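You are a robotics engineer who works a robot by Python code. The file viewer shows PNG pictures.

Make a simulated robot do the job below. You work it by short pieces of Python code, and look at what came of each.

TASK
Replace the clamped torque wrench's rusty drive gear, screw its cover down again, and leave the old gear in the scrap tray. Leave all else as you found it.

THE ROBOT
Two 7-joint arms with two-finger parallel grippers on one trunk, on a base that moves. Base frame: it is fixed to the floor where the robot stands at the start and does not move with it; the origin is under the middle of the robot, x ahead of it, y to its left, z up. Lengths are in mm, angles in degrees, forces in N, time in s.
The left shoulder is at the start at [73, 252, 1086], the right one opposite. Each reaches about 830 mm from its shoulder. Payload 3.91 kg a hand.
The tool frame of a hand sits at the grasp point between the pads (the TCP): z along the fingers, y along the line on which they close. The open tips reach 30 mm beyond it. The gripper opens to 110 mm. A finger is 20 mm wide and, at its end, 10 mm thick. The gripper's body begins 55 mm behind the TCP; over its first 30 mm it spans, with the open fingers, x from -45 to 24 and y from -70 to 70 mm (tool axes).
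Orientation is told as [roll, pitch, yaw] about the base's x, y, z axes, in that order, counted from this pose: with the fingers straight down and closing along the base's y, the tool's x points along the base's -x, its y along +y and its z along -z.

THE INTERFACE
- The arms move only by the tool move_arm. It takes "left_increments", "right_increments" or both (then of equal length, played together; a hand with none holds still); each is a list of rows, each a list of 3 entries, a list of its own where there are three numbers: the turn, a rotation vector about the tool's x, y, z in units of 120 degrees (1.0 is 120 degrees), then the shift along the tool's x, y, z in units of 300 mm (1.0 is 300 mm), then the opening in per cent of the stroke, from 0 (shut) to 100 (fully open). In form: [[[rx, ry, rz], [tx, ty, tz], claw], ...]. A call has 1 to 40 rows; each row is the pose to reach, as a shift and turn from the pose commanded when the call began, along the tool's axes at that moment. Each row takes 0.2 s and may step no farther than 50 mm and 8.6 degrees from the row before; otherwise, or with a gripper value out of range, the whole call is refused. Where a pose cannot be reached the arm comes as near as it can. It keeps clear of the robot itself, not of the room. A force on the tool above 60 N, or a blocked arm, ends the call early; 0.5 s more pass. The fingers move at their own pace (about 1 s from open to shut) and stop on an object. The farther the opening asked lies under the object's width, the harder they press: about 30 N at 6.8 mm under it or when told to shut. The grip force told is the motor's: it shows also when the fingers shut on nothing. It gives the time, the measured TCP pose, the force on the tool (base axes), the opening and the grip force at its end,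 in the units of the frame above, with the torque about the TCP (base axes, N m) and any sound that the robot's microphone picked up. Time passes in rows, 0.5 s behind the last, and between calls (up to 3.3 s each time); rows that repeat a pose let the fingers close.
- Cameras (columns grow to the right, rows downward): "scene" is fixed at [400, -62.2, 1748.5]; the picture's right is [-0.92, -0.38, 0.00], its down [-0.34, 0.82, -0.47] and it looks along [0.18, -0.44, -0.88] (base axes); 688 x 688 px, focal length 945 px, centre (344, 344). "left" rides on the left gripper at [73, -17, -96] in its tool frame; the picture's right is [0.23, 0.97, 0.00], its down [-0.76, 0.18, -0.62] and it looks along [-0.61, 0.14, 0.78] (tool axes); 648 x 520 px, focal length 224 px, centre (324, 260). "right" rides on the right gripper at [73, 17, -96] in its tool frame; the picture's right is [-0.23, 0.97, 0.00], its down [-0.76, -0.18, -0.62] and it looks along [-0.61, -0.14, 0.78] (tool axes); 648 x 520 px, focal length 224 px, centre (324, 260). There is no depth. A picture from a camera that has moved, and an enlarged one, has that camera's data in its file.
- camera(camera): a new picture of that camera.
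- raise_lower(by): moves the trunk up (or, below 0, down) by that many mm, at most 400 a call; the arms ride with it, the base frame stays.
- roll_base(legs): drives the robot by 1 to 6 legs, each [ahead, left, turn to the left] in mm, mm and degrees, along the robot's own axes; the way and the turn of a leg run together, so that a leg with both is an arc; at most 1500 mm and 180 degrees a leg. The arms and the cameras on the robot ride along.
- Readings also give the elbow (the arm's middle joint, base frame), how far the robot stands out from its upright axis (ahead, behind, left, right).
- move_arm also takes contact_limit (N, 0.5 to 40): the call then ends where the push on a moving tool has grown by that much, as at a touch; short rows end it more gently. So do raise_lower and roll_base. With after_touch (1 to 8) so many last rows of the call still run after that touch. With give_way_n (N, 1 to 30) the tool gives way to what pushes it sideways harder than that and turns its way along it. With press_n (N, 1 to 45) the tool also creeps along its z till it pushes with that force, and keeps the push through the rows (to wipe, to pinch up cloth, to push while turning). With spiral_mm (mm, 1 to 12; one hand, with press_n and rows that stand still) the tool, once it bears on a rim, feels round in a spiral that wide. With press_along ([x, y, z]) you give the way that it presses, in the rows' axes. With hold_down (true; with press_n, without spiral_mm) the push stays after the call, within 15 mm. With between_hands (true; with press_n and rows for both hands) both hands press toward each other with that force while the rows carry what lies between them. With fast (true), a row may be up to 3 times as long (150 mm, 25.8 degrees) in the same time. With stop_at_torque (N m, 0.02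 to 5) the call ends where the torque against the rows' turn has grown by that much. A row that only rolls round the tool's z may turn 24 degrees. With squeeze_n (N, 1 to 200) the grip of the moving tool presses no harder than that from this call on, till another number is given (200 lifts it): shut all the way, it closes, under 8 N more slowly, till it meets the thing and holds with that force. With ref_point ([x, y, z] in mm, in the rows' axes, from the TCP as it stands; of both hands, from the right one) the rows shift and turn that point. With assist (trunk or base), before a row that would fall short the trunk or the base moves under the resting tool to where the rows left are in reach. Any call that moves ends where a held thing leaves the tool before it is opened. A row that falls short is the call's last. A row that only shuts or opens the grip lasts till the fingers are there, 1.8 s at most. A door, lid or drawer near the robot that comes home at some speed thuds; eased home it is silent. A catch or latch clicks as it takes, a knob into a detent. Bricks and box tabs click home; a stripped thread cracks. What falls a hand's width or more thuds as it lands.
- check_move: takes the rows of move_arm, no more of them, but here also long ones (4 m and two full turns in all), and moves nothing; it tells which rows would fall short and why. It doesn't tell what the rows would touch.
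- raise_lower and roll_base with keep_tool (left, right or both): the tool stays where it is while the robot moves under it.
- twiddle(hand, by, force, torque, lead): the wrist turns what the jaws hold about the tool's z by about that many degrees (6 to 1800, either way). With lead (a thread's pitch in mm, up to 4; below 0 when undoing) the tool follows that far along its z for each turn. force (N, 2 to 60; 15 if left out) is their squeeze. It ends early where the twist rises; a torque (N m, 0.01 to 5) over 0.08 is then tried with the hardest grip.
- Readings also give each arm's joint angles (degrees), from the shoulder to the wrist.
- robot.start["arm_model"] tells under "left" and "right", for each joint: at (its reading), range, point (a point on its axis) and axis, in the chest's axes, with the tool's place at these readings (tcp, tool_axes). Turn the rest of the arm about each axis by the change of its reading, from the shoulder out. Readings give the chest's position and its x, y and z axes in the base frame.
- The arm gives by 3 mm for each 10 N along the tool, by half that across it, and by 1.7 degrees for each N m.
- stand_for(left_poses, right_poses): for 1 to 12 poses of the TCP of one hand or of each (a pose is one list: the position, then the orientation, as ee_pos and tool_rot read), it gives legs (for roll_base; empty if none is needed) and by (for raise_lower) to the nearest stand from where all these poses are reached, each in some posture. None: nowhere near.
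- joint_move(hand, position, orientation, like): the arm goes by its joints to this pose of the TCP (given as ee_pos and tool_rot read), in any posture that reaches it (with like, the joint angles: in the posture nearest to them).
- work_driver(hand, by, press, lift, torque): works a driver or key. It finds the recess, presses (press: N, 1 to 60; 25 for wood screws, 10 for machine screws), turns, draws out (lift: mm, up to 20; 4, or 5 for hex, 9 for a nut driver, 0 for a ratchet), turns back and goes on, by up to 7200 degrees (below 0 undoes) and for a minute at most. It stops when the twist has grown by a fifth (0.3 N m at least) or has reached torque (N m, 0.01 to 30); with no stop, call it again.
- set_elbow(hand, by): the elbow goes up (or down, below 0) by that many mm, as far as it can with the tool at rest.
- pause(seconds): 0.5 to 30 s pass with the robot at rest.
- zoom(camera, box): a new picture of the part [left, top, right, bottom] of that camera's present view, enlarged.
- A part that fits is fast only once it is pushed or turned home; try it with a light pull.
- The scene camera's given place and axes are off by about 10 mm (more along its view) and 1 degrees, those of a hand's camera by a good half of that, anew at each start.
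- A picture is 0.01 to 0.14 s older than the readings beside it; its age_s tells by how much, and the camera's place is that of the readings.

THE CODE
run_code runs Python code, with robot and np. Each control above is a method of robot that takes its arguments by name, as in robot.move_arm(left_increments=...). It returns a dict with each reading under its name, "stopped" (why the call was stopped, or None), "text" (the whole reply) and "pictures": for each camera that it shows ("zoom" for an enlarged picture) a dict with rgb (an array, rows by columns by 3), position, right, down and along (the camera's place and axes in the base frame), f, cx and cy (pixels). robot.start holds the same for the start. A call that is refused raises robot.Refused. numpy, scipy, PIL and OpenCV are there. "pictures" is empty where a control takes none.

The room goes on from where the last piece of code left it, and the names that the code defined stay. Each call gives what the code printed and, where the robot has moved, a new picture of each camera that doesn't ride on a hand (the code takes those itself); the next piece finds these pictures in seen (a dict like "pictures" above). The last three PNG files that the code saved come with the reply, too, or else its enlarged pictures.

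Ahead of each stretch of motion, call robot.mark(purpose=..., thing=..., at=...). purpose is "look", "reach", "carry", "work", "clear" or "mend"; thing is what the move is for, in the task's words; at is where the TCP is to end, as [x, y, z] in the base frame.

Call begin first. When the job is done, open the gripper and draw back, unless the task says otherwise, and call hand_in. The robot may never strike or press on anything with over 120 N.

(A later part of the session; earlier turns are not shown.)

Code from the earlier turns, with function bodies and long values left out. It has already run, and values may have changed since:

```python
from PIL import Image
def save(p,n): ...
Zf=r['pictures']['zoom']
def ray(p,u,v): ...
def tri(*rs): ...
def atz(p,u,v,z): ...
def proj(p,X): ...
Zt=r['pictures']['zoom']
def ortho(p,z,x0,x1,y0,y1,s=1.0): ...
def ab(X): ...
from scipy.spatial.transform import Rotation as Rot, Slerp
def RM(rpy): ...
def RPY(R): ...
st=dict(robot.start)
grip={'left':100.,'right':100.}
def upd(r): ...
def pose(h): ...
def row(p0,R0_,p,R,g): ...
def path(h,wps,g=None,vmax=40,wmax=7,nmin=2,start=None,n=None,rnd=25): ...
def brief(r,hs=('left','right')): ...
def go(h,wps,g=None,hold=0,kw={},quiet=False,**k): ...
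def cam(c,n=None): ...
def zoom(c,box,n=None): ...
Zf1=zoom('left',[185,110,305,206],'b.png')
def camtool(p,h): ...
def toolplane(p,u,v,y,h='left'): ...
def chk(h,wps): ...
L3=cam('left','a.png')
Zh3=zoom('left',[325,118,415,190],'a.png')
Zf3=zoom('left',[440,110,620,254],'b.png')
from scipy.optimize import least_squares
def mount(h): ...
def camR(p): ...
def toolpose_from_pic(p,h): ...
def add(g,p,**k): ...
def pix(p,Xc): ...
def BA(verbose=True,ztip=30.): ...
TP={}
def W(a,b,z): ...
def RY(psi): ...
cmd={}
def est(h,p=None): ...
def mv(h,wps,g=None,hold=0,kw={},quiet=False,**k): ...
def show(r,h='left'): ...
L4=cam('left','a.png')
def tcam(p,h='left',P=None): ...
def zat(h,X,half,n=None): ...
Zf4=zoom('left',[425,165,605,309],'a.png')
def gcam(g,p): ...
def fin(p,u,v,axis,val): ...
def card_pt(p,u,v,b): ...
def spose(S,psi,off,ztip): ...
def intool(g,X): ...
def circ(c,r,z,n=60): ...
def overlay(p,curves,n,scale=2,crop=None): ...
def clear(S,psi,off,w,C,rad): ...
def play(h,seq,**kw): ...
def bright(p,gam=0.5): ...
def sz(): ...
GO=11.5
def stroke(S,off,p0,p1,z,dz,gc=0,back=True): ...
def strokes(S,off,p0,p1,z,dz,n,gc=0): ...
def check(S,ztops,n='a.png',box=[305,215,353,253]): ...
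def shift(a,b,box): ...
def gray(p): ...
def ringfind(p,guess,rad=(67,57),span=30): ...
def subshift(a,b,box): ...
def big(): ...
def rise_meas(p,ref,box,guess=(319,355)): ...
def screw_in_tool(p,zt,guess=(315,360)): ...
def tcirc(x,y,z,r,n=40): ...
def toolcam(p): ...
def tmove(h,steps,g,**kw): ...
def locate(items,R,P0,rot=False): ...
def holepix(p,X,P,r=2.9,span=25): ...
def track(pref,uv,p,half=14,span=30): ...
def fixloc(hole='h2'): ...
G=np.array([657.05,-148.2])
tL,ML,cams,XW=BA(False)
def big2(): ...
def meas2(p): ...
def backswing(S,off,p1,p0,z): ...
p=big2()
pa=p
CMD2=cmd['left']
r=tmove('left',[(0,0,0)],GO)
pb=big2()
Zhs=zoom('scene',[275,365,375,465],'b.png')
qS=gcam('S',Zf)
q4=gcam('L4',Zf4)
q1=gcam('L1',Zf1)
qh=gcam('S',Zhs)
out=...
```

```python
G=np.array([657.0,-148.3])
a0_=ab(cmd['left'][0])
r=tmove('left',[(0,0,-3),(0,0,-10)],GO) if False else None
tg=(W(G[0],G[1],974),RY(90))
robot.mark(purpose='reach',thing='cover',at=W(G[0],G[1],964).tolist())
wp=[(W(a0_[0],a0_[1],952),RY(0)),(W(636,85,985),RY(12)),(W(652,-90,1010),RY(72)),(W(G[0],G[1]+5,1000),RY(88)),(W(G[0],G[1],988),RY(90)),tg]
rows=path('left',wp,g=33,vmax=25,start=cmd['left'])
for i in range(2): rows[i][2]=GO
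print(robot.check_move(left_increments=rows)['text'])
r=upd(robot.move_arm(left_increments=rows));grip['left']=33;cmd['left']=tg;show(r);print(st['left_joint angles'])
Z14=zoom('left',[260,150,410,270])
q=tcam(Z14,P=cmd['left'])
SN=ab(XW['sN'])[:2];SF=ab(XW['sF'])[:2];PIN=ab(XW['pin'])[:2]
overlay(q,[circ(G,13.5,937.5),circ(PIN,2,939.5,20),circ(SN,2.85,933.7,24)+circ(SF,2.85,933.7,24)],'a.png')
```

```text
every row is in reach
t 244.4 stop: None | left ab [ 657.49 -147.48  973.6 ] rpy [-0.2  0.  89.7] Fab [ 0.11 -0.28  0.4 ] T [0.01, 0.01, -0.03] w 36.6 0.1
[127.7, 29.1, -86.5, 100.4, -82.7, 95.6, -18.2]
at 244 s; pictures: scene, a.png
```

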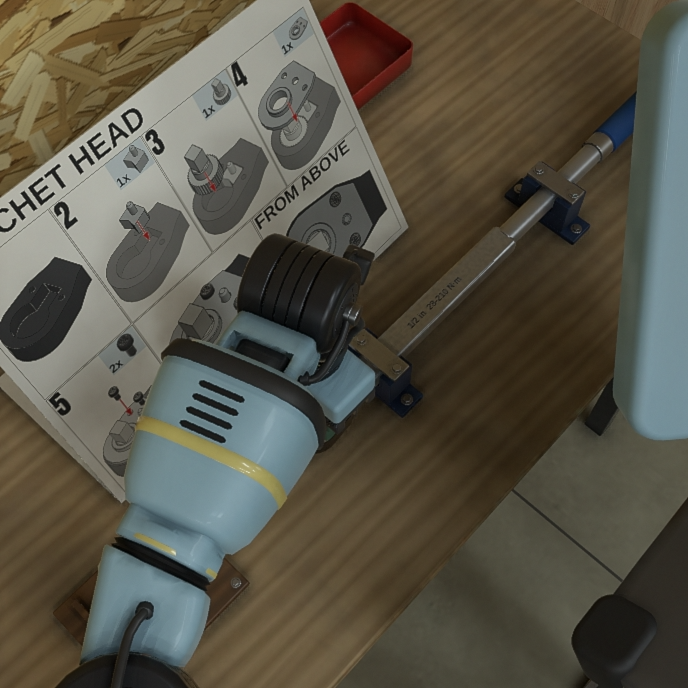

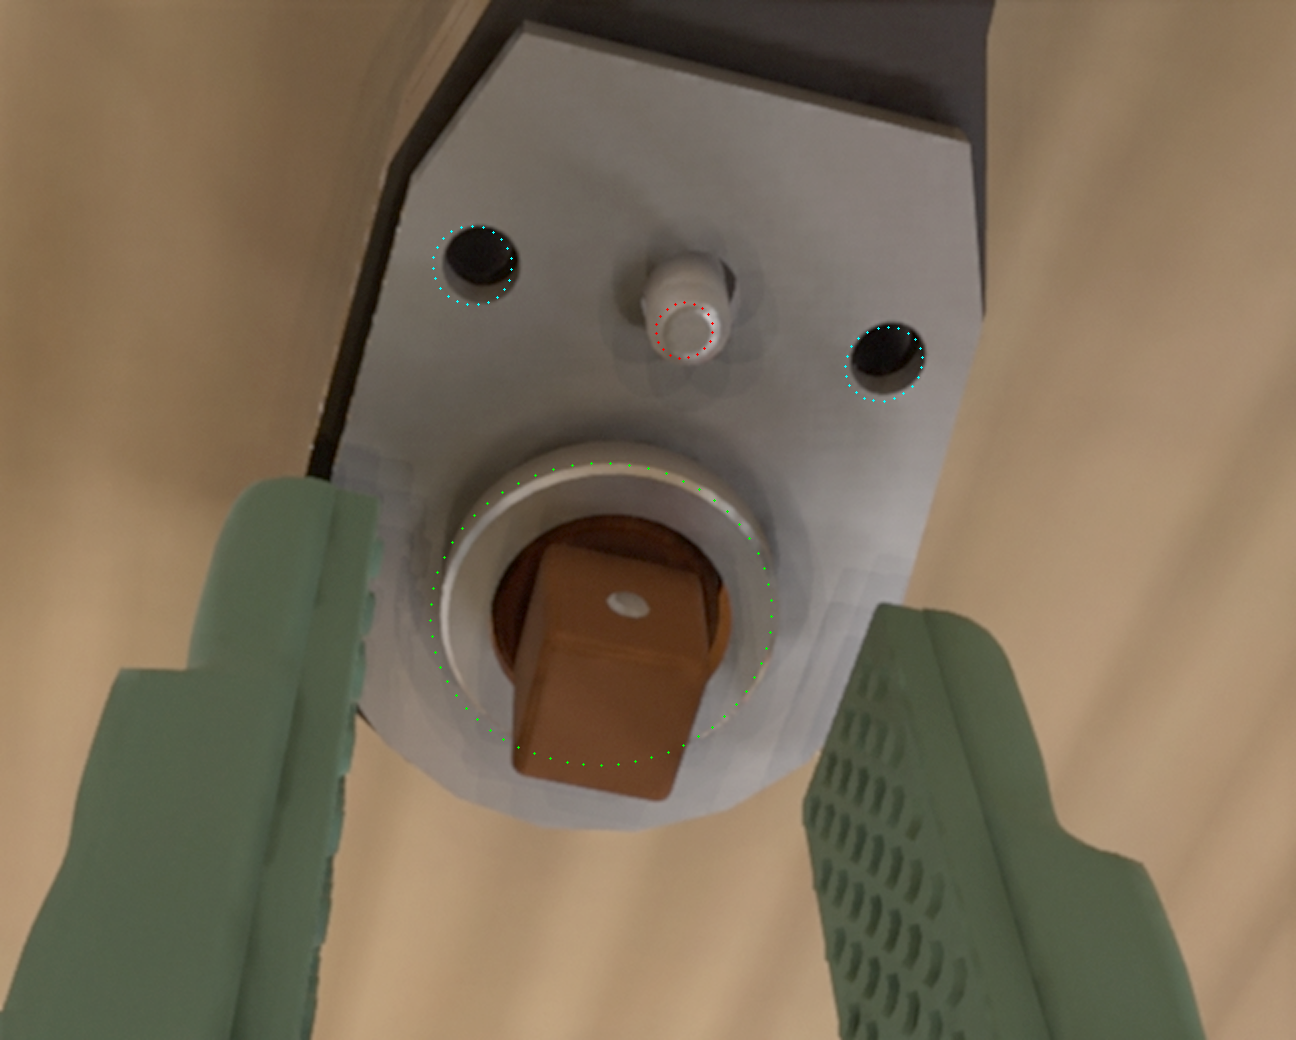

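```python
r=tmove('left',[(0,.3,d) for d in (3,6,8.5,9.8,10.6,11)],33,contact_limit=5);show(r)
robot.mark(purpose='reach',thing='cover (grip its boss)',at=cmd['left'][0].tolist())
r=tmove('left',[(0,0,0),(0,0,0),(0,0,0)],0);show(r)
Z15=zoom('left',[260,150,410,270],'a.png');CMDC=cmd['left'];print(ab(CMDC[0]))
```

```text
t 245.8 stop: None | left ab [ 656.28 -147.4   963.6 ] rpy [-0.2  0.1 89.6] Fab [-0.44  0.05  1.1 ] T [0.05, -0.03, 0.0] w 36.6 0.1
t 246.8 stop: None | left ab [ 656.25 -147.31  963.6 ] rpy [-0.2  0.  90.3] Fab [ 0.57 -0.11  0.  ] T [-0.03, -0.01, 0.05] w 25.3 29.8
[ 656.7 -148.3  963. ]
at 247 s; pictures: scene, a.png
```

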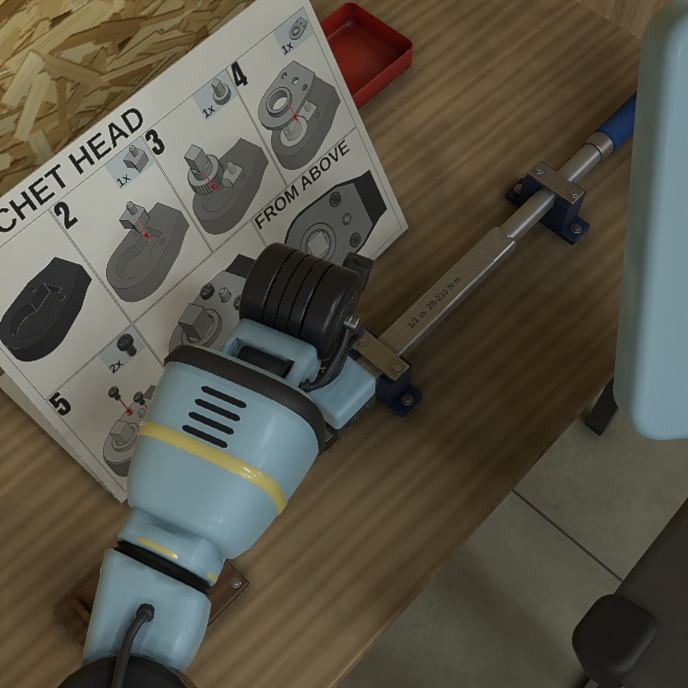

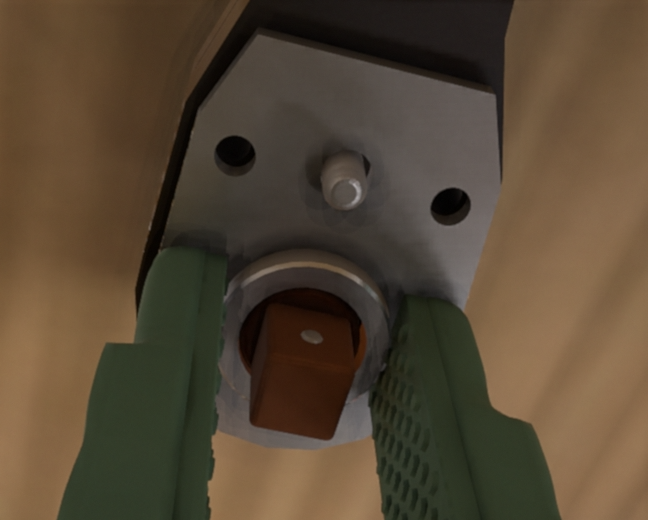

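```python
robot.mark(purpose='carry',thing='cover (lift off)',at=(cmd['left'][0]+[0,0,30]).tolist())
r=tmove('left',[(0,0,-d) for d in (1.5,3.5,6,9,11)],0,contact_limit=6);show(r)
Z16=zoom('left',[260,150,410,270],'a.png')
```

```text
t 248.1 stop: None | left ab [ 657.11 -148.48  973.6 ] rpy [-0.2  0.  90. ] Fab [-0.72  0.8  -0.9 ] T [0.02, 0.01, 0.04] w 25.3 30.4
at 248 s; pictures: scene, a.png
```

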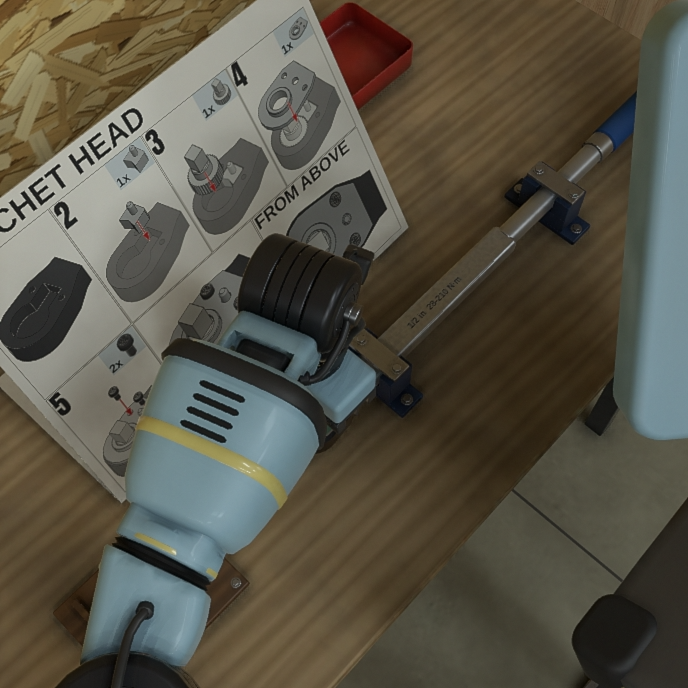

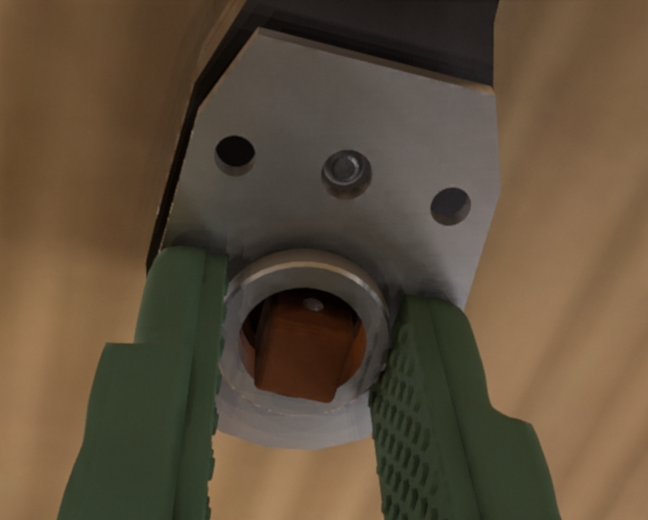

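```python
CS=np.array([650.,-58.])
robot.mark(purpose='carry',thing='cover to the bench',at=W(*CS,913).tolist())
P,R=cmd['left'];c=ab(P)
wp=[(W(c[0],c[1],994),R),(W(c[0]-1,c[1]+12,1002),R),(W(CS[0]+1,CS[1]-14,1002),R),(W(*CS,985),R),(W(*CS,922),R)]
r=mv('left',wp,vmax=18)
Zopen=zoom('scene',[275,365,375,465],'b.png')
r=tmove('left',[(0,0,d) for d in (2.5,5,7,8.5,10,11.5,13,14.5)],0,contact_limit=5);show(r)
Z17=zoom('left',[260,150,410,270],'a.png');print(ab(cmd['left'][0]))
```

```text
t 250.8 stop: None | left ab [649.59 -57.55 923.3 ] rpy [-0.2  0.  90. ] Fab [ 0.53  0.3  -0.6 ] T [0.0, -0.03, 0.01] w 25.3 30.1
t 252.8 stop: stopped in row 8 (left hand): the force on the tool changed by as much as was asked; the commanded pose now lies on the row's line, as far along as the tool got | left ab [649.71 -58.15 912.5 ] rpy [-0.2  0.  90. ] Fab [0.49 0.4  0.2 ] T [0.03, 0.02, 0.02] w 25.3 30.8
  > stopped in row 8 (left hand): the force on the tool changed by as much as was asked; the commanded pose now lies on the row's line, as far along as the tool got
[650.   -58.   913.71]
at 253 s; pictures: scene, b.png, a.png
```

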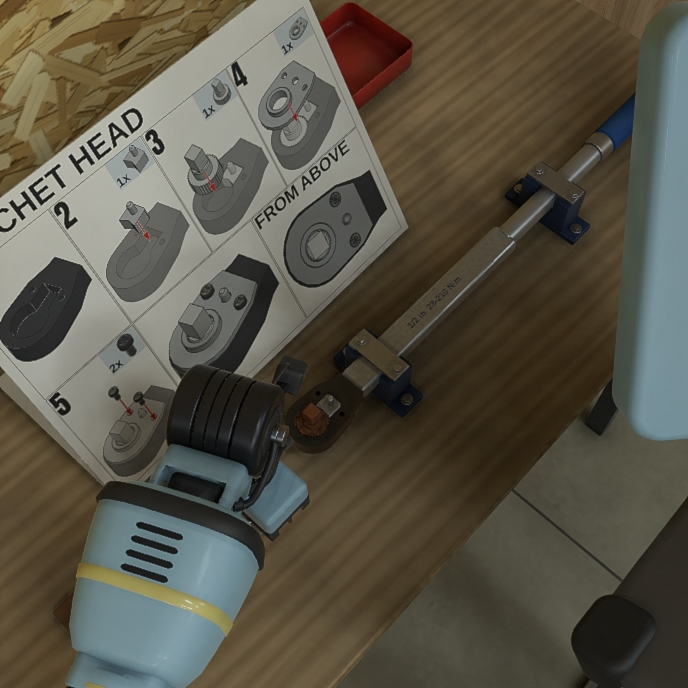

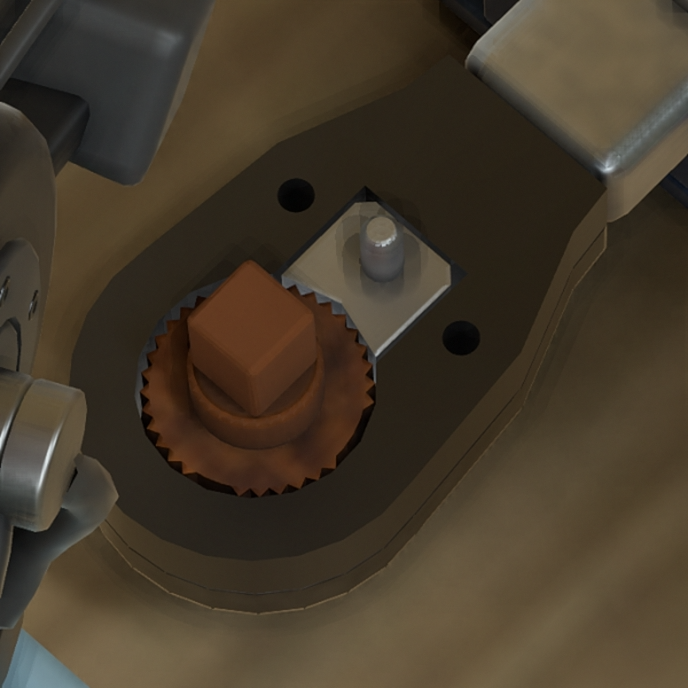

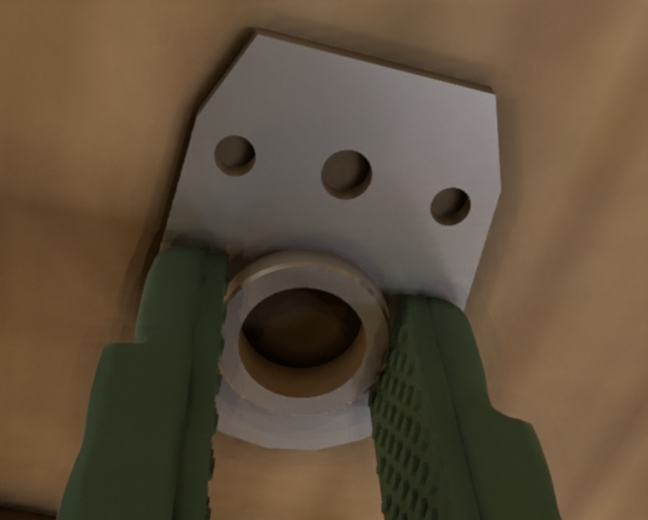

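```python
CMDT=cmd['left'];NG=ab(XW['ng']);print(NG)
robot.mark(purpose='clear',thing='cover on the bench',at=W(*CS,960).tolist())
r=tmove('left',[(0,0,0)],33)
Z18=zoom('left',[260,150,410,270])
tg=(W(NG[0],NG[1],958),RY(49))
robot.mark(purpose='reach',thing='new drive gear',at=W(NG[0],NG[1],938).tolist())
wp=[(W(*CS,940),RY(90)),(W(CS[0]+3,CS[1]+20,972),RY(82)),(W(NG[0]-2,NG[1]-15,976),RY(53)),tg]
rows=path('left',wp,g=22,vmax=22,start=cmd['left'])
for i in range(2): rows[i][2]=33
r=upd(robot.move_arm(left_increments=rows));grip['left']=22;cmd['left']=tg;show(r)
Z19=zoom('left',[260,150,410,270])
def sq(c,z,ang,s=12.7):
    k=[np.array(c[:2])+s/np.sqrt(2)*np.array([np.cos(np.radians(ang+45+90*i)),np.sin(np.radians(ang+45+90*i))]) for i in range(5)]
    return [W(*(k[i]+(k[i+1]-k[i])*f),z) for i in range(4) for f in np.linspace(0,1,8)]
overlay(tcam(Z19,P=cmd['left']),[sq(NG,921.4,49),circ(NG,16.5,898.5),circ(NG,16.5,886.5)],'a.png')
cmd['right']=est('right')
print(ab(cmd['right'][0]),st['right_joint angles'])
print(chk('right',[(W(560,-560,1080),RY(0)),(W(640,-200,1020),RY(0)),(W(657,-148,970),RY(0))]))
print(chk('right',[(W(600,-640,1050),RY(0)),(W(640,-500,1020),RY(0)),(W(640,-200,1020),RY(0)),(W(657,-148,970),RY(0))]))
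print(chk('right',[(W(600,-640,1050),RY(30)),(W(640,-500,1020),RY(60)),(W(640,-200,1020),RY(90)),(W(657,-148,970),RY(90))]))
```

```text
[665.85  54.24 921.4 ]
t 255.8 stop: None | left ab [666.13  54.11 957.6 ] rpy [-0.1  0.2 49. ] Fab [-0.55  1.18  0.4 ] T [0.02, 0.02, -0.01] w 24.5 0.0
[ 423.6  -656.17 1153.24] [63.6, 125.4, 0.9, 123.5, 136.4, -100.8, 27.8]
right hand would fall short: row 2, 3 (row 2: joint 2 at its end (1 is at the shoulder); short by 181.0 mm and 0.0 degrees; another posture of the arm reaches the last pose; with assist the robot looks for a place from which the rows are in reach)
right hand would fall short: row 3, 4 (row 3: joint 2 at its end (1 is at the shoulder); short by 185.0 mm and 0.0 degrees; another posture of the arm reaches the last pose; with assist the robot looks for a place from which the rows are in reach)
right hand would fall short: row 3, 4 (row 3: joint 2 at its end (1 is at the shoulder); short by 185.0 mm and 18.0 degrees; another posture of the arm reaches the last pose; with assist the robot looks for a place from which the rows are in reach)
at 256 s; pictures: scene, a.png
```

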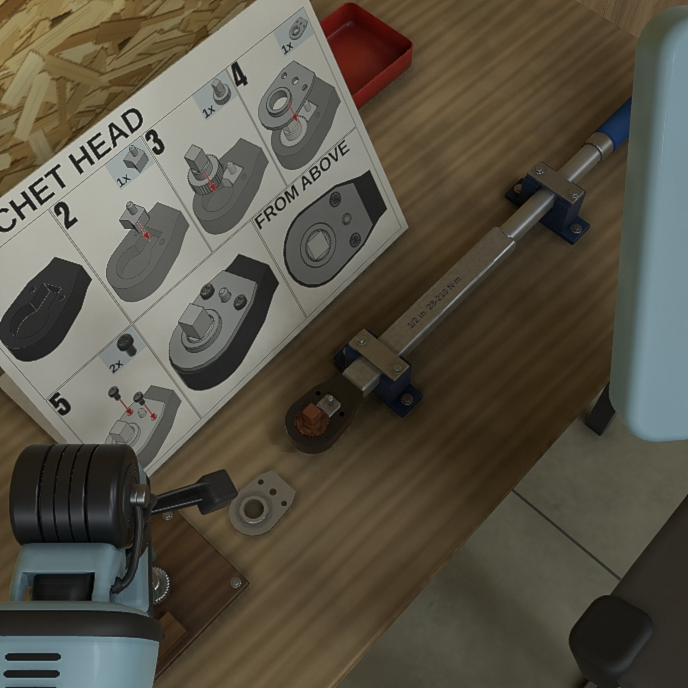

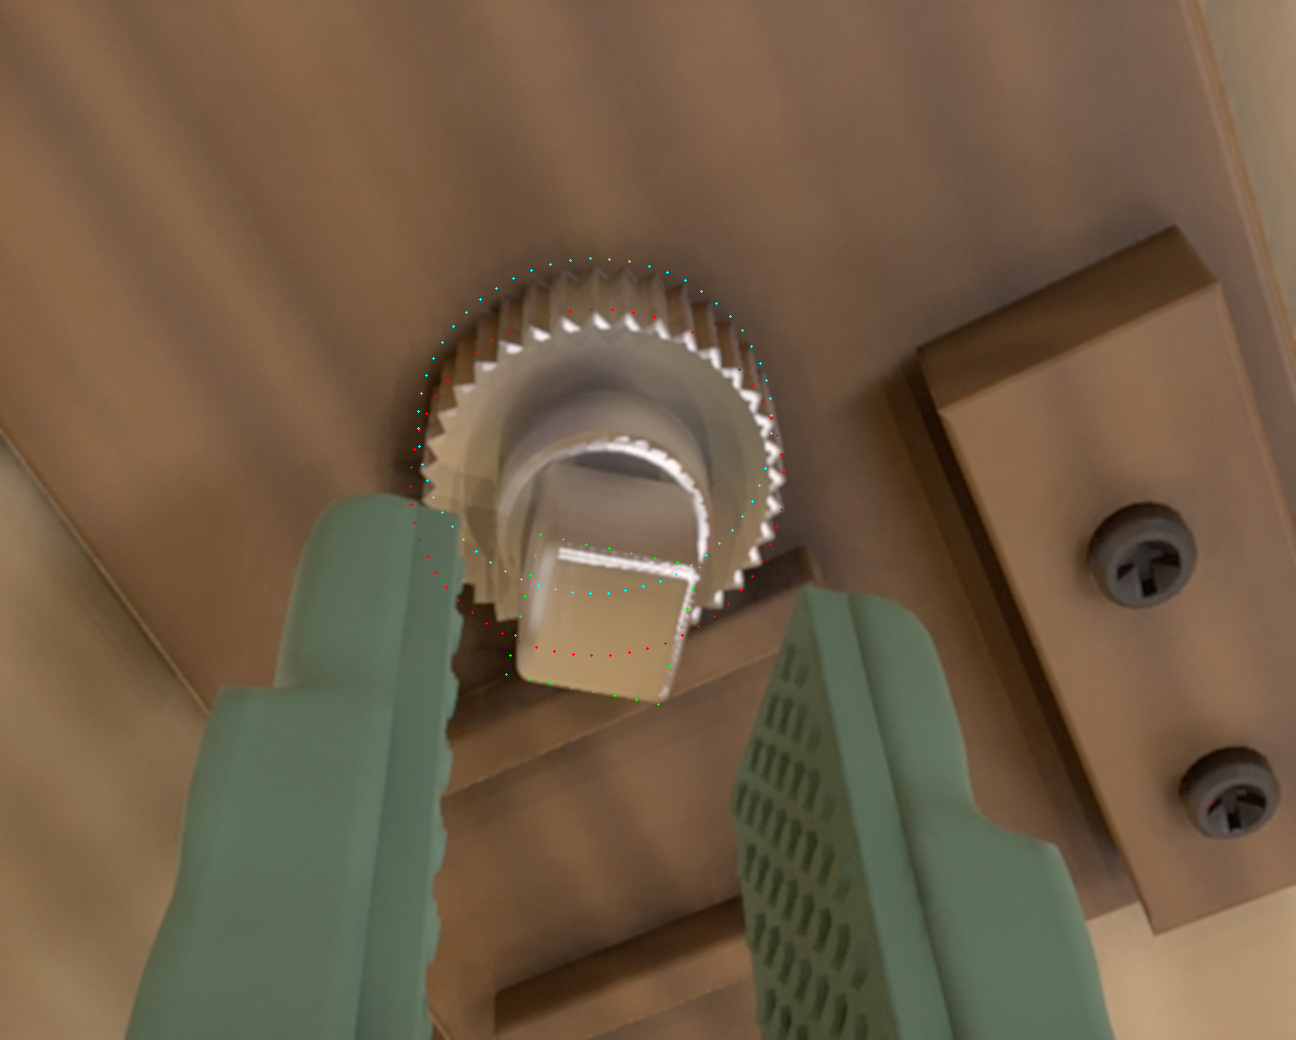

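```python
AM=robot.start['arm_model']
def FK(h,q):
    m=AM[h];Rr=np.eye(3);t=np.zeros(3);pts=[]
    for i in range(7):
        p=np.array(m['point'][i]);ax=np.array(m['axis'][i]);pts.append(Rr@p+t)
        Ri=Rot.from_rotvec(ax/np.linalg.norm(ax)*(q[i]-m['at'][i]),degrees=True).as_matrix()
        t=t+Rr@(p-Ri@p);Rr=Rr@Ri
    C=np.array(st['chest axes']).T;c=np.array(st['chest position'])
    P=C@(Rr@np.array(m['tcp'])+t)+c;R=C@Rr@np.array(m['tool_axes']).T
    return P,R,[C@p+c for p in pts]
for h in('left','right'):
    P,R,_=FK(h,st[h+'_joint angles']);print(P,RPY(R),st[h+'_ee_pos'])
def IK(h,P,R,like,w=0.02):
    rg=np.array(AM[h]['range'])
    def f(q):
        p,r,_=FK(h,q);return np.r_[p-P,3*Rot.from_matrix(R.T@r).as_rotvec(degrees=True),w*(q-like)]
    s=least_squares(f,np.clip(like,rg[:,0]+3,rg[:,1]-3),bounds=(rg[:,0]+2,rg[:,1]-2));return s.x,np.abs(s.fun[:6]).max()
q0=np.array(st['right_joint angles'])
for tp in [(630,-190,1030),(560,-350,1060)]:
  for like in ([125,10,-70,90,100,-105,90],[125,10,70,90,100,-105,-90],[125,10,-70,90,-100,-105,90],[100,40,-60,100,110,-100,70]):
    q,e=IK('right',W(*tp),RY(0),np.array(like,float));print(tp,like,q.round(0),round(e,2),'elbow',ab(FK('right',q)[2][3]))
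```

```text
[ 642.97 -181.54  958.44] [-0.13  0.18 28.5 ] [642.9, -182.6, 957.6]
[ 166.2  -762.68 1155.15] [  0.11  -0.25 -20.79] [167.3, -763.1, 1154.3]
(630, -190, 1030) [125, 10, -70, 90, 100, -105, 90] [ 128.    0.  -75.   81.   95. -106.   82.] 0.0 elbow [ 559.09 -477.84 1133.97]
(630, -190, 1030) [125, 10, 70, 90, 100, -105, -90] [ 168.   -8. -128.   81.  -31.   68. -121.] 0.03 elbow [ 465.94 -434.82 1311.67]
(630, -190, 1030) [125, 10, -70, 90, -100, -105, 90] [ 168.  -11. -145.   79. -162.  -60.   24.] 79.64 elbow [ 467.51 -425.29 1306.81]
(630, -190, 1030) [100, 40, -60, 100, 110, -100, 70] [ 126.   -0.  -73.   81.   93. -108.   82.] 0.01 elbow [ 559.99 -475.44 1125.62]
(560, -350, 1060) [125, 10, -70, 90, 100, -105, 90] [ 127.   27.  -66.  114.  106. -112.   91.] 0.0 elbow [ 535.17 -632.91 1129.05]
(560, -350, 1060) [125, 10, 70, 90, 100, -105, -90] [ 135.   10.  -71.  142.  101. -113. -170.] 173.87 elbow [ 548.69 -538.37 1179.19]
(560, -350, 1060) [125, 10, -70, 90, -100, -105, 90] [ 168.   13. -145.   97. -162.  -66.   15.] 116.95 elbow [ 470.18 -563.93 1310.38]
(560, -350, 1060) [100, 40, -60, 100, 110, -100, 70] [ 125.   26.  -65.  114.  106. -113.   91.] 0.0 elbow [ 537.13 -630.2  1122.51]
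at 256 s; pictures: none, as the robot has not moved
```

```python
def sweep(h,q0,q1,n=12):
    for f in np.linspace(0,1,n):
        P,R,pts=FK(h,q0+(q1-q0)*f)
        ext=[P+R@np.array(v) for v in [(0,65,30),(0,-65,30),(-45,70,-55),(-45,-70,-55),(100,17,-96)]]+[pts[5]]
        e=np.array([ab(x) for x in ext]);card=(747+(e[:,2]-880)*0.58-e[:,0]).min()
        print(round(f,2),'tcp',ab(P).round(0),'z-axis',ab(R[:,2]).round(2),'elbow',ab(pts[3]).round(0),'minz',e[:,2].min().round(0),'card',card.round(0))
q1,_=IK('right',W(630,-200,1035),RY(0),np.array([125,10,-70,90,100,-105,90.]));print(q1)
sweep('right',q0,q1)
tr=[ab(atz(gcam('S',Zt),*u,z)) for u,z in [((565,195),912),((270,3),912),((283,447),912),((555,300),880)]];print(tr)
print([ab(atz(tcam(L4,P=TP['L4']),*u,z)) for u,z in [((20,294),880),((1,311),912),((40,347),912),((82,300),880)]])
print([ab(atz(tcam(L3),*u,z)) for u,z in [((113,203),880),((106,214),912),((133,243),912),((177,213),880)]])
zoom('left',[0,0,648,520],'a.png')
```

```text
[ 127.91    1.59  -74.51   82.13   95.14 -106.43   81.97]
0.0 tcp [ 423. -656. 1155.] z-axis [ 0.  0. -1.] elbow [ 149. -776. 1265.] minz 1125.0 card 466.0
0.09 tcp [ 447. -676. 1136.] z-axis [ 0.06  0.17 -0.98] elbow [ 168. -810. 1209.] minz 1095.0 card 429.0
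0.18 tcp [ 478. -683. 1111.] z-axis [ 0.08  0.31 -0.95] elbow [ 201. -831. 1155.] minz 1062.0 card 381.0
0.27 tcp [ 516. -673. 1085.] z-axis [ 0.07  0.42 -0.9 ] elbow [ 246. -838. 1108.] minz 1030.0 card 328.0
0.36 tcp [ 556. -647. 1062.] z-axis [ 0.03  0.5  -0.86] elbow [ 300. -831. 1070.] minz 1004.0 card 273.0
0.45 tcp [ 595. -603. 1046.] z-axis [-0.03  0.54 -0.84] elbow [ 358. -811. 1045.] minz 986.0 card 218.0
0.55 tcp [ 628. -545. 1036.] z-axis [-0.1   0.54 -0.83] elbow [ 416. -777. 1035.] minz 977.0 card 174.0
0.64 tcp [ 652. -478. 1033.] z-axis [-0.15  0.5  -0.85] elbow [ 469. -733. 1037.] minz 976.0 card 145.0
0.73 tcp [ 663. -405. 1033.] z-axis [-0.18  0.41 -0.89] elbow [ 513. -679. 1052.] minz 981.0 card 134.0
0.82 tcp [ 661. -331. 1036.] z-axis [-0.17  0.3  -0.94] elbow [ 544. -618. 1076.] minz 989.0 card 140.0
0.91 tcp [ 649. -262. 1037.] z-axis [-0.11  0.15 -0.98] elbow [ 560. -553. 1105.] minz 997.0 card 161.0
1.0 tcp [ 630. -200. 1035.] z-axis [ 0.  0. -1.] elbow [ 559. -487. 1135.] minz 1005.0 card 190.0
[array([ 907.74, -590.87,  912.  ]), array([1011.63, -591.47,  912.  ]), array([ 904.85, -478.13,  912.  ]), array([ 904.83, -586.23,  880.  ])]
[array([ 911.63, -594.42,  880.  ]), array([ 911.03, -588.41,  912.  ]), array([1010.61, -588.65,  912.  ]), array([ 906.38, -506.9 ,  880.  ])]
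[array([ 912.95, -590.95,  880.  ]), array([ 905.57, -582.83,  912.  ]), array([1010.99, -588.52,  912.  ]), array([ 905.17, -469.88,  880.  ])]
at 256 s; pictures: a.png
```

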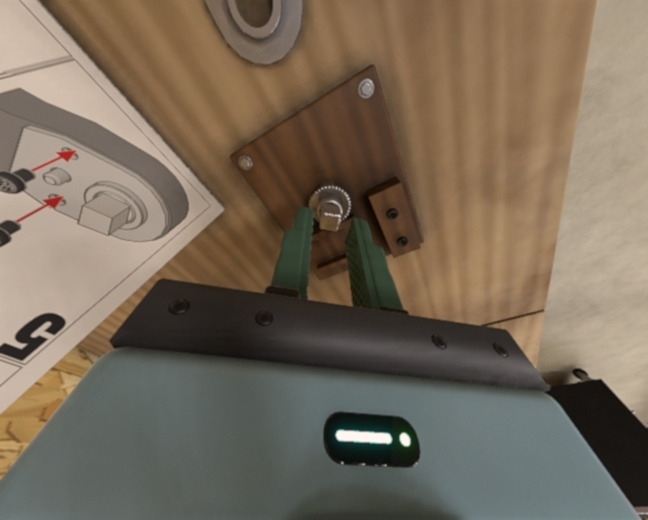

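```python
RT=RM([0,-30,-20.5])
tp=W(615,-160,1045)
q1,e=IK('right',tp,RT,np.array([125,10,-70,90,100,-105,90.]));print(q1,e)
sweep('right',q0,q1,8)
for X in [W(648,-148,970),W(640,-520,1030),W(800,-535,1010),W(936,-535,960),W(936,-535,935)]:
    q,e=IK('right',X,RT,q1);print(ab(X),q.round(0),round(e,2),ab(FK('right',q)[2][3]).round(0))
```

```text
[ 134.31   -2.16  -81.11   97.47   74.58 -101.07   96.57] 0.004241633060082611
0.0 tcp [ 423. -656. 1155.] z-axis [ 0.  0. -1.] elbow [ 149. -776. 1265.] minz 1125.0 card 466.0
0.14 tcp [ 466. -681. 1113.] z-axis [ 0.09  0.21 -0.97] elbow [ 186. -824. 1174.] minz 1070.0 card 396.0
0.29 tcp [ 527. -662. 1069.] z-axis [ 0.11  0.35 -0.93] elbow [ 259. -838. 1098.] minz 1017.0 card 309.0
0.43 tcp [ 592. -597. 1040.] z-axis [ 0.08  0.42 -0.9 ] elbow [ 351. -814. 1051.] minz 985.0 card 227.0
0.57 tcp [ 641. -496. 1032.] z-axis [ 0.06  0.4  -0.92] elbow [ 445. -757. 1043.] minz 978.0 card 172.0
0.71 tcp [ 661. -377. 1037.] z-axis [ 0.1   0.29 -0.95] elbow [ 518. -673. 1068.] minz 989.0 card 154.0
0.86 tcp [ 649. -261. 1045.] z-axis [ 0.25  0.14 -0.96] elbow [ 556. -572. 1116.] minz 1006.0 card 167.0
1.0 tcp [ 615. -160. 1045.] z-axis [ 0.5  -0.   -0.87] elbow [ 551. -464. 1168.] minz 1019.0 card 198.0
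[ 648. -148.  970.] [128.  -3. -89.  93.  67. -94.  95.] 0.0 [ 558. -457. 1127.]
[ 640. -520. 1030.] [129.  62. -78. 128.  78. -91.  65.] 0.01 [ 408. -786. 1119.]
[ 800. -535. 1010.] [126.  47. -82.  93.  73. -80.  46.] 0.01 [ 475. -731. 1112.]
[ 936. -535.  960.] [121.  24. -82.  46.  74. -68.  22.] 0.02 [ 545. -616. 1094.]
[ 936. -535.  935.] [119.  25. -83.  46.  73. -66.  23.] 0.02 [ 544. -617. 1082.]
at 256 s; pictures: none, as the robot has not moved
```

```python
q1,e=IK('right',tp,RT,np.array([125,10,-70,90,100,-105,90.]))
robot.mark(purpose='reach',thing='rusty drive gear',at=W(647.7,-148.3,970.5).tolist())
r=upd(robot.joint_move(hand='right',position=tp.tolist(),orientation=[0,-30,-20.5],like=q1.tolist()));show(r,'right');print(st['right_joint angles']);show(r,'left')
cmd['right']=(tp,RT)
tR,MR=mount('right')
FR1=zoom('right',[180,215,280,295],'a.png');FR2=zoom('right',[400,180,500,260],'b.png')
ZR1=zat('right',W(657,-160,940),45,'c.png')
```

```text
Traceback (most recent call last):
  File "code64", line 4, in <module>
    r=upd(robot.joint_move(hand='right',position=tp.tolist(),orientation=[0,-30,-20.5],like=q1.tolist()));show(r,'right');print(st['right_joint angles']);show(r,'left')
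          ~~~~~~~~~~~~~~~~^^^^^^^^^^^^^^^^^^^^^^^^^^^^^^^^^^^^^^^^^^^^^^^^^^^^^^^^^^^^^^^^^^^^^^^^^^^^^^
Refused: it found no way there; nothing moved
at 256 s; pictures: scene
```

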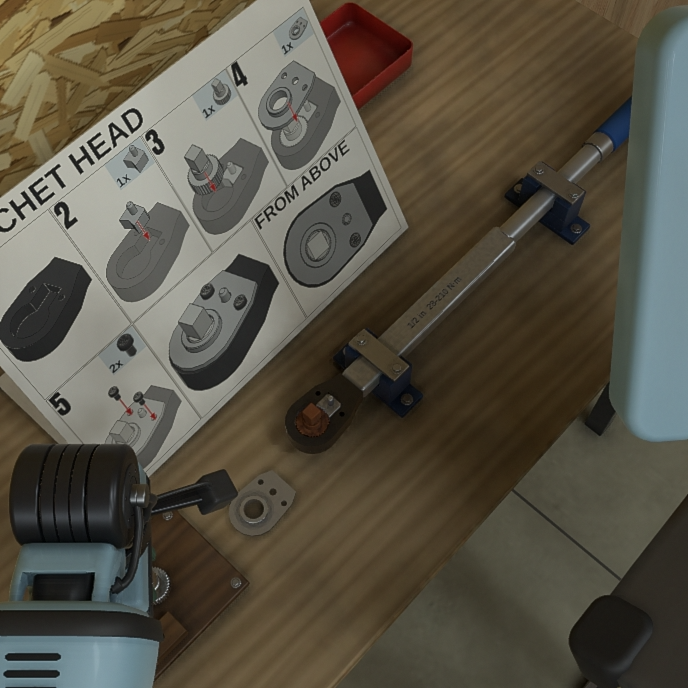

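```python
tp=W(610,-400,1050)
q1,e=IK('right',tp,RT,np.array([128,35,-75,110,85,-100,80.]));print(q1,e)
sweep('right',q0,q1,7)
try:
    r=upd(robot.joint_move(hand='right',position=tp.tolist(),orientation=[0,-30,-20.5],like=q1.tolist()));show(r,'right');print(st['right_joint angles']);show(r,'left')
    cmd['right']=(tp,RT)
    print(chk('right',[(W(615,-160,1030),RT),(W(647.7,-148.3,970.5),RT),(W(647.7,-148.3,1020),RT),(W(640,-520,1030),RT),(W(936,-535,1000),RT),(W(936,-535,935),RT)]))
    RA=cam('right','a.png')
except robot.Refused as ex: print(ex)
```

```text
[ 130.35   40.17  -74.01  129.05   79.36 -101.43   85.38] 0.0026837564226157113
0.0 tcp [ 423. -656. 1155.] z-axis [ 0.  0. -1.] elbow [ 149. -776. 1265.] minz 1125.0 card 466.0
0.17 tcp [ 447. -678. 1109.] z-axis [ 0.07  0.11 -0.99] elbow [ 170. -817. 1189.] minz 1072.0 card 410.0
0.33 tcp [ 487. -665. 1067.] z-axis [ 0.11  0.18 -0.98] elbow [ 220. -837. 1125.] minz 1025.0 card 344.0
0.5 tcp [ 534. -621. 1040.] z-axis [ 0.15  0.2  -0.97] elbow [ 292. -833. 1084.] minz 997.0 card 282.0
0.67 tcp [ 574. -554. 1032.] z-axis [ 0.22  0.16 -0.96] elbow [ 372. -807. 1074.] minz 990.0 card 237.0
0.83 tcp [ 601. -477. 1038.] z-axis [ 0.33  0.09 -0.94] elbow [ 444. -761. 1095.] minz 1002.0 card 211.0
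1.0 tcp [ 610. -400. 1050.] z-axis [ 0.5  -0.   -0.87] elbow [ 496. -699. 1140.] minz 1024.0 card 206.0
t 259.7 stop: None | right ab [ 609.24 -399.65 1049.4 ] rpy [ -0.2 -29.8   0.1] Fab [0.62 0.34 0.3 ] T [0.02, 0.05, -0.01] w 110.0 0.1
[128.4, 39.8, -73.2, 129.1, 78.4, -102.3, 85.3]
t 259.7 stop: None | left ab [665.77  54.51 957.7 ] rpy [-0.1  0.2 49.1] Fab [-0.56 -0.21 -0.3 ] T [-0.01, -0.01, -0.02] w 24.5 0.0
every row is in reach
at 260 s; pictures: scene, a.png
```

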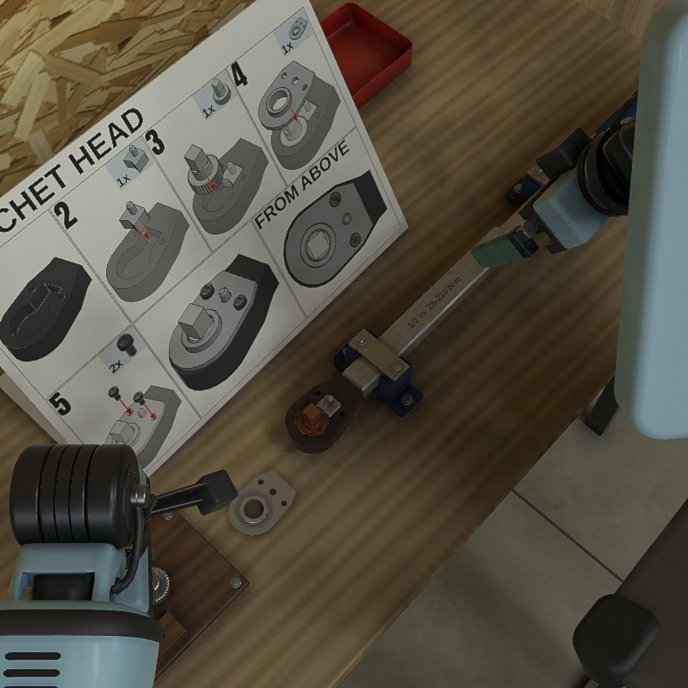

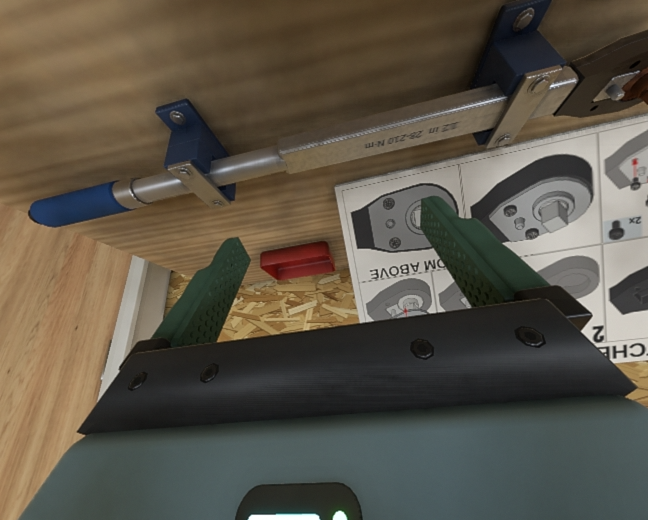

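```python
tR,MR=mount('right')
FR1=zoom('right',[180,215,280,295],'a.png');FR2=zoom('right',[400,180,500,260],'b.png')
ZT1=zoom('right',[245,170,385,282],'c.png');PR1=est('right')
```

```text
at 260 s; pictures: a.png, b.png, c.png
```

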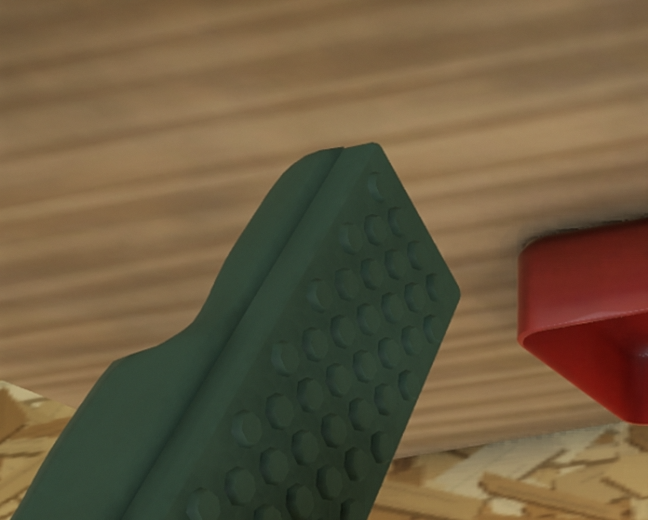

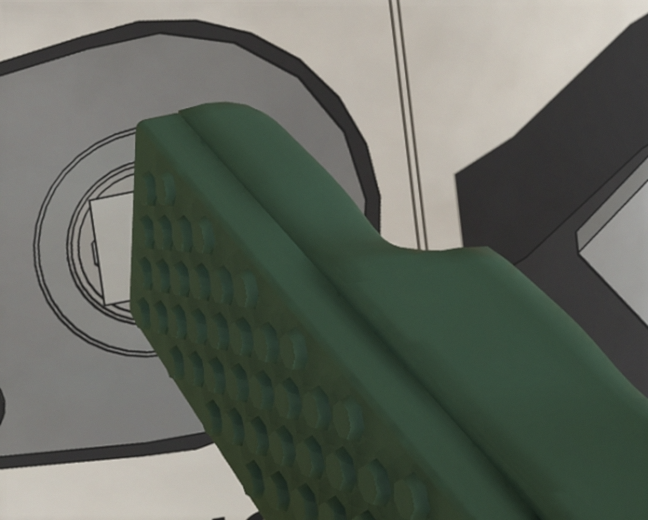

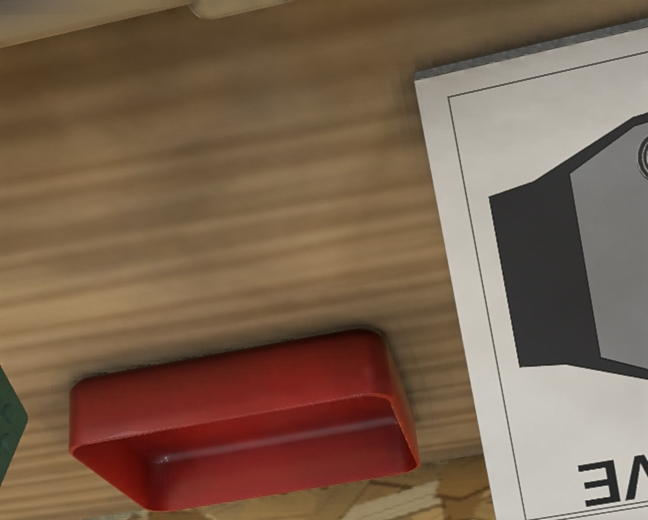

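```python
FOR=[(FR1,(379,144),(9.78,-55.75)),(FR1,(461,294),(-9.78,-55.75)),(FR2,(136,124),(9.78,55.75)),(FR2,(130,308),(-9.78,55.75))]
OR=[(ZT1,PR1,XW['cBR'],(416,79),6)]
def calR():
    t0,M0=mount('right')
    def f(x):
        t=t0+x[:3];M=M0@Rot.from_rotvec(x[3:],degrees=True).as_matrix();r=list(x[:3]/5)+list(x[3:]/.6)
        for p,uv,(fx,fy) in FOR: r+=list((pix(p,M.T@(np.array([fx,fy,30.1])-t))-uv)/2)
        for p,(P,R),X,uv,sg in OR: r+=list((pix(p,M.T@(R.T@(X-P)-t))-uv)/sg)
        return r
    s=least_squares(f,np.zeros(6));print(s.x,np.round(s.fun[6:],1));return t0+s.x[:3],M0@Rot.from_rotvec(s.x[3:],degrees=True).as_matrix()
tR,MR=calR()
q=tcam(ZT1,'right',PR1)
print([ab(atz(q,*u,z)).round(0) for u,z in [((76,380),880),((378,328),880),((72,450),912),((388,397),912),((415,467),912),((148,511),912)]])
zt=RT[:,2];GR=W(647.9,-148.3,970.5)
robot.mark(purpose='reach',thing='rusty drive gear',at=GR.tolist())
pre=GR+[0,0,22]
r=mv('right',[(W(632,-220,1035),RT),(W(644,-156,1015),RT),(pre,RT)],g=21,vmax=28)
ZR2=zoom('right',[250,150,400,270])
OG=np.array([657.1,-148.3])
overlay(tcam(ZR2,'right',cmd['right']),[sq(OG,953.2,-.5),circ(OG,16,930.3),circ(PIN,2,939.5,20),circ(SN,2.5,930.6,24)+circ(SF,2.5,930.6,24)],'a.png')
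```

```text
[-0.37 -3.71  6.6  -0.14  0.39  0.17] [-0.5 -0.6  1.   0.6  0.3 -1.6 -0.8  1.8  0.4 -0.3]
[array([ 911., -579.,  880.]), array([ 917., -437.,  880.]), array([ 916., -584.,  912.]), array([ 922., -438.,  912.]), array([1023., -441.,  912.]), array([1018., -589.,  912.])]
t 262.5 stop: None | right ab [ 648.22 -146.68  992.4 ] rpy [  0.  -30.   -0.1] Fab [0.  0.  0.1] T [0.02, -0.01, 0.02] w 23.4 0.1
at 263 s; pictures: scene, a.png
```

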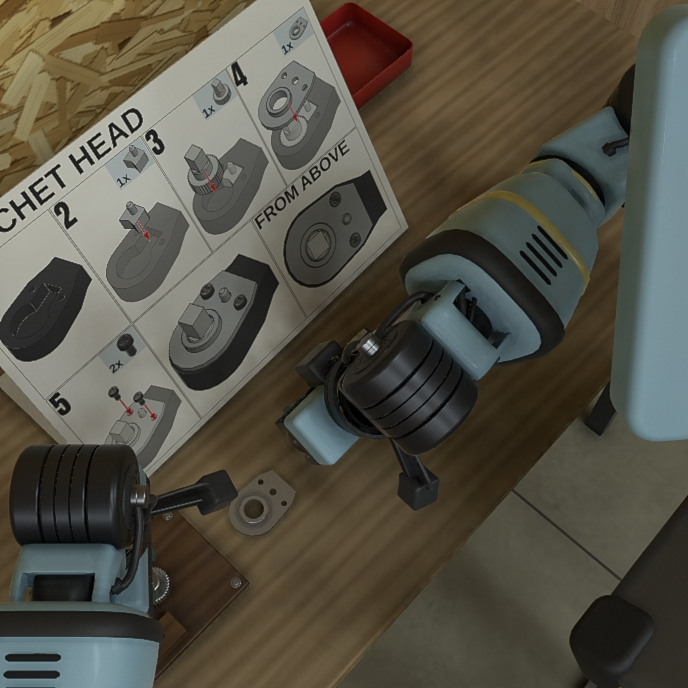

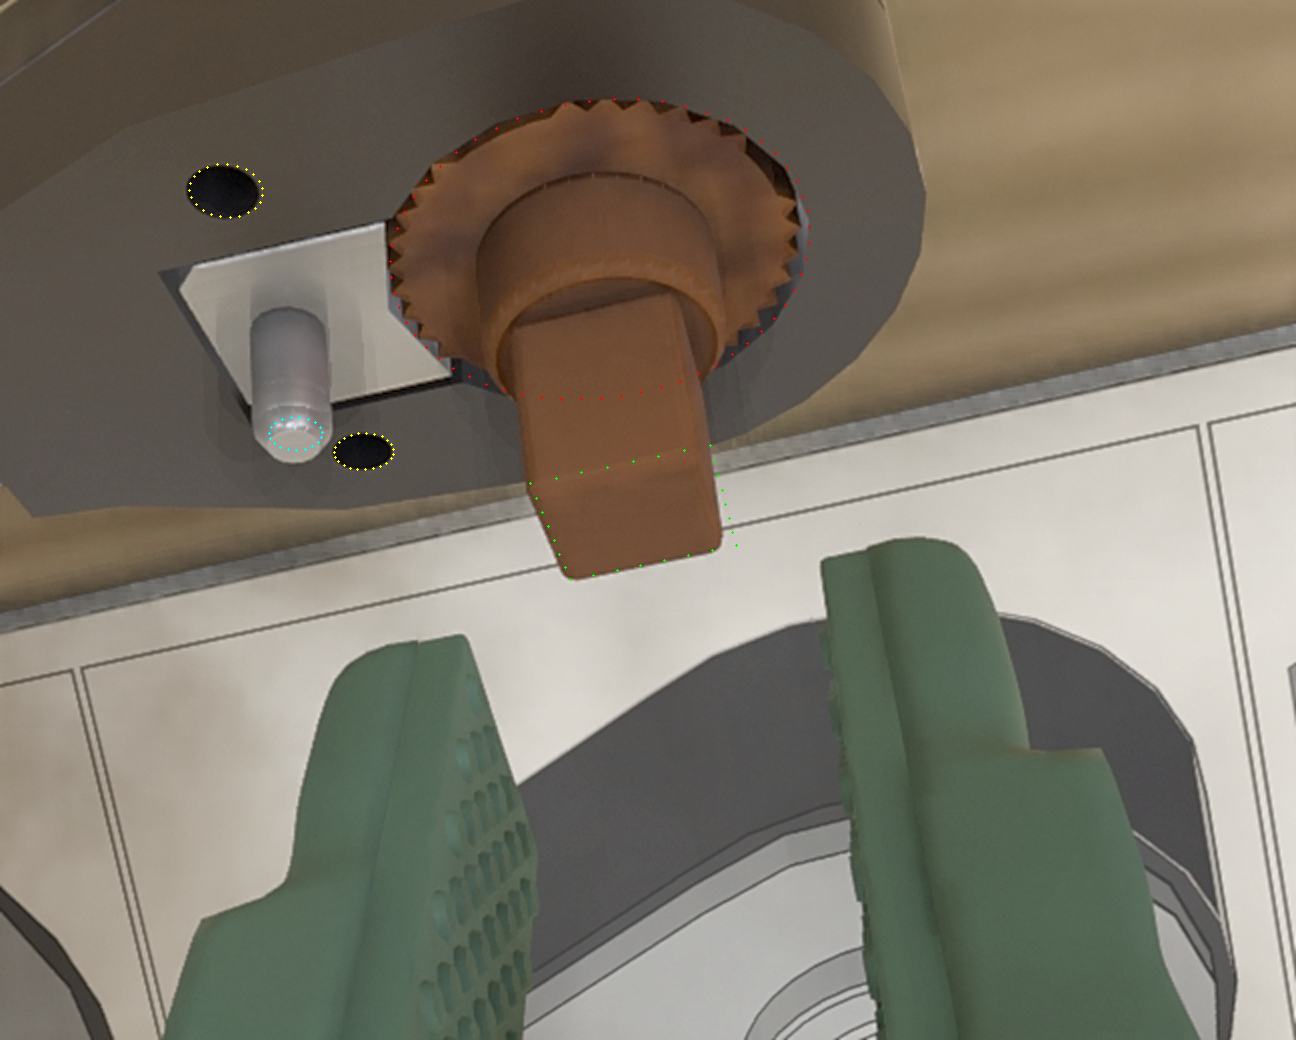

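```python
GR=W(647.9,-148.7,971.8)
r=play('right',[(GR+[0,0,d],RT,17.5) for d in (16,11,6,2.5,0)],contact_limit=6);show(r,'right')
r=play('right',[(GR,RT,0)]*2);show(r,'right')
pa=zoom('right',[250,150,400,270])
robot.mark(purpose='carry',thing='rusty drive gear (out of the head)',at=(GR+[0,0,16]).tolist())
r=play('right',[(GR+[0,0,d],RT,0) for d in (1.5,4,7,11,16)],contact_limit=8);show(r,'right')
pb=zoom('right',[250,150,400,270])
Image.fromarray(np.concatenate([pa['rgb'],pb['rgb']],1).astype('uint8')).save('a.png')
```

```text
t 263.9 stop: None | right ab [ 647.57 -148.95  971.4 ] rpy [  0.1 -30.   -0.1] Fab [-0.94  0.5  -0.4 ] T [-0.03, 0.01, -0.01] w 19.5 0.1
t 264.7 stop: None | right ab [ 647.54 -148.85  971.5 ] rpy [  0.1 -30.   -0.1] Fab [-0.29  1.07  0.7 ] T [-0.02, -0.01, 0.01] w 12.1 29.8
t 266.2 stop: None | right ab [ 645.91 -147.65  988.9 ] rpy [  0.1 -30.   -0.1] Fab [-0.18  0.47 -1.  ] T [0.01, 0.0, 0.0] w 12.1 29.9
at 266 s; pictures: scene, a.png
```

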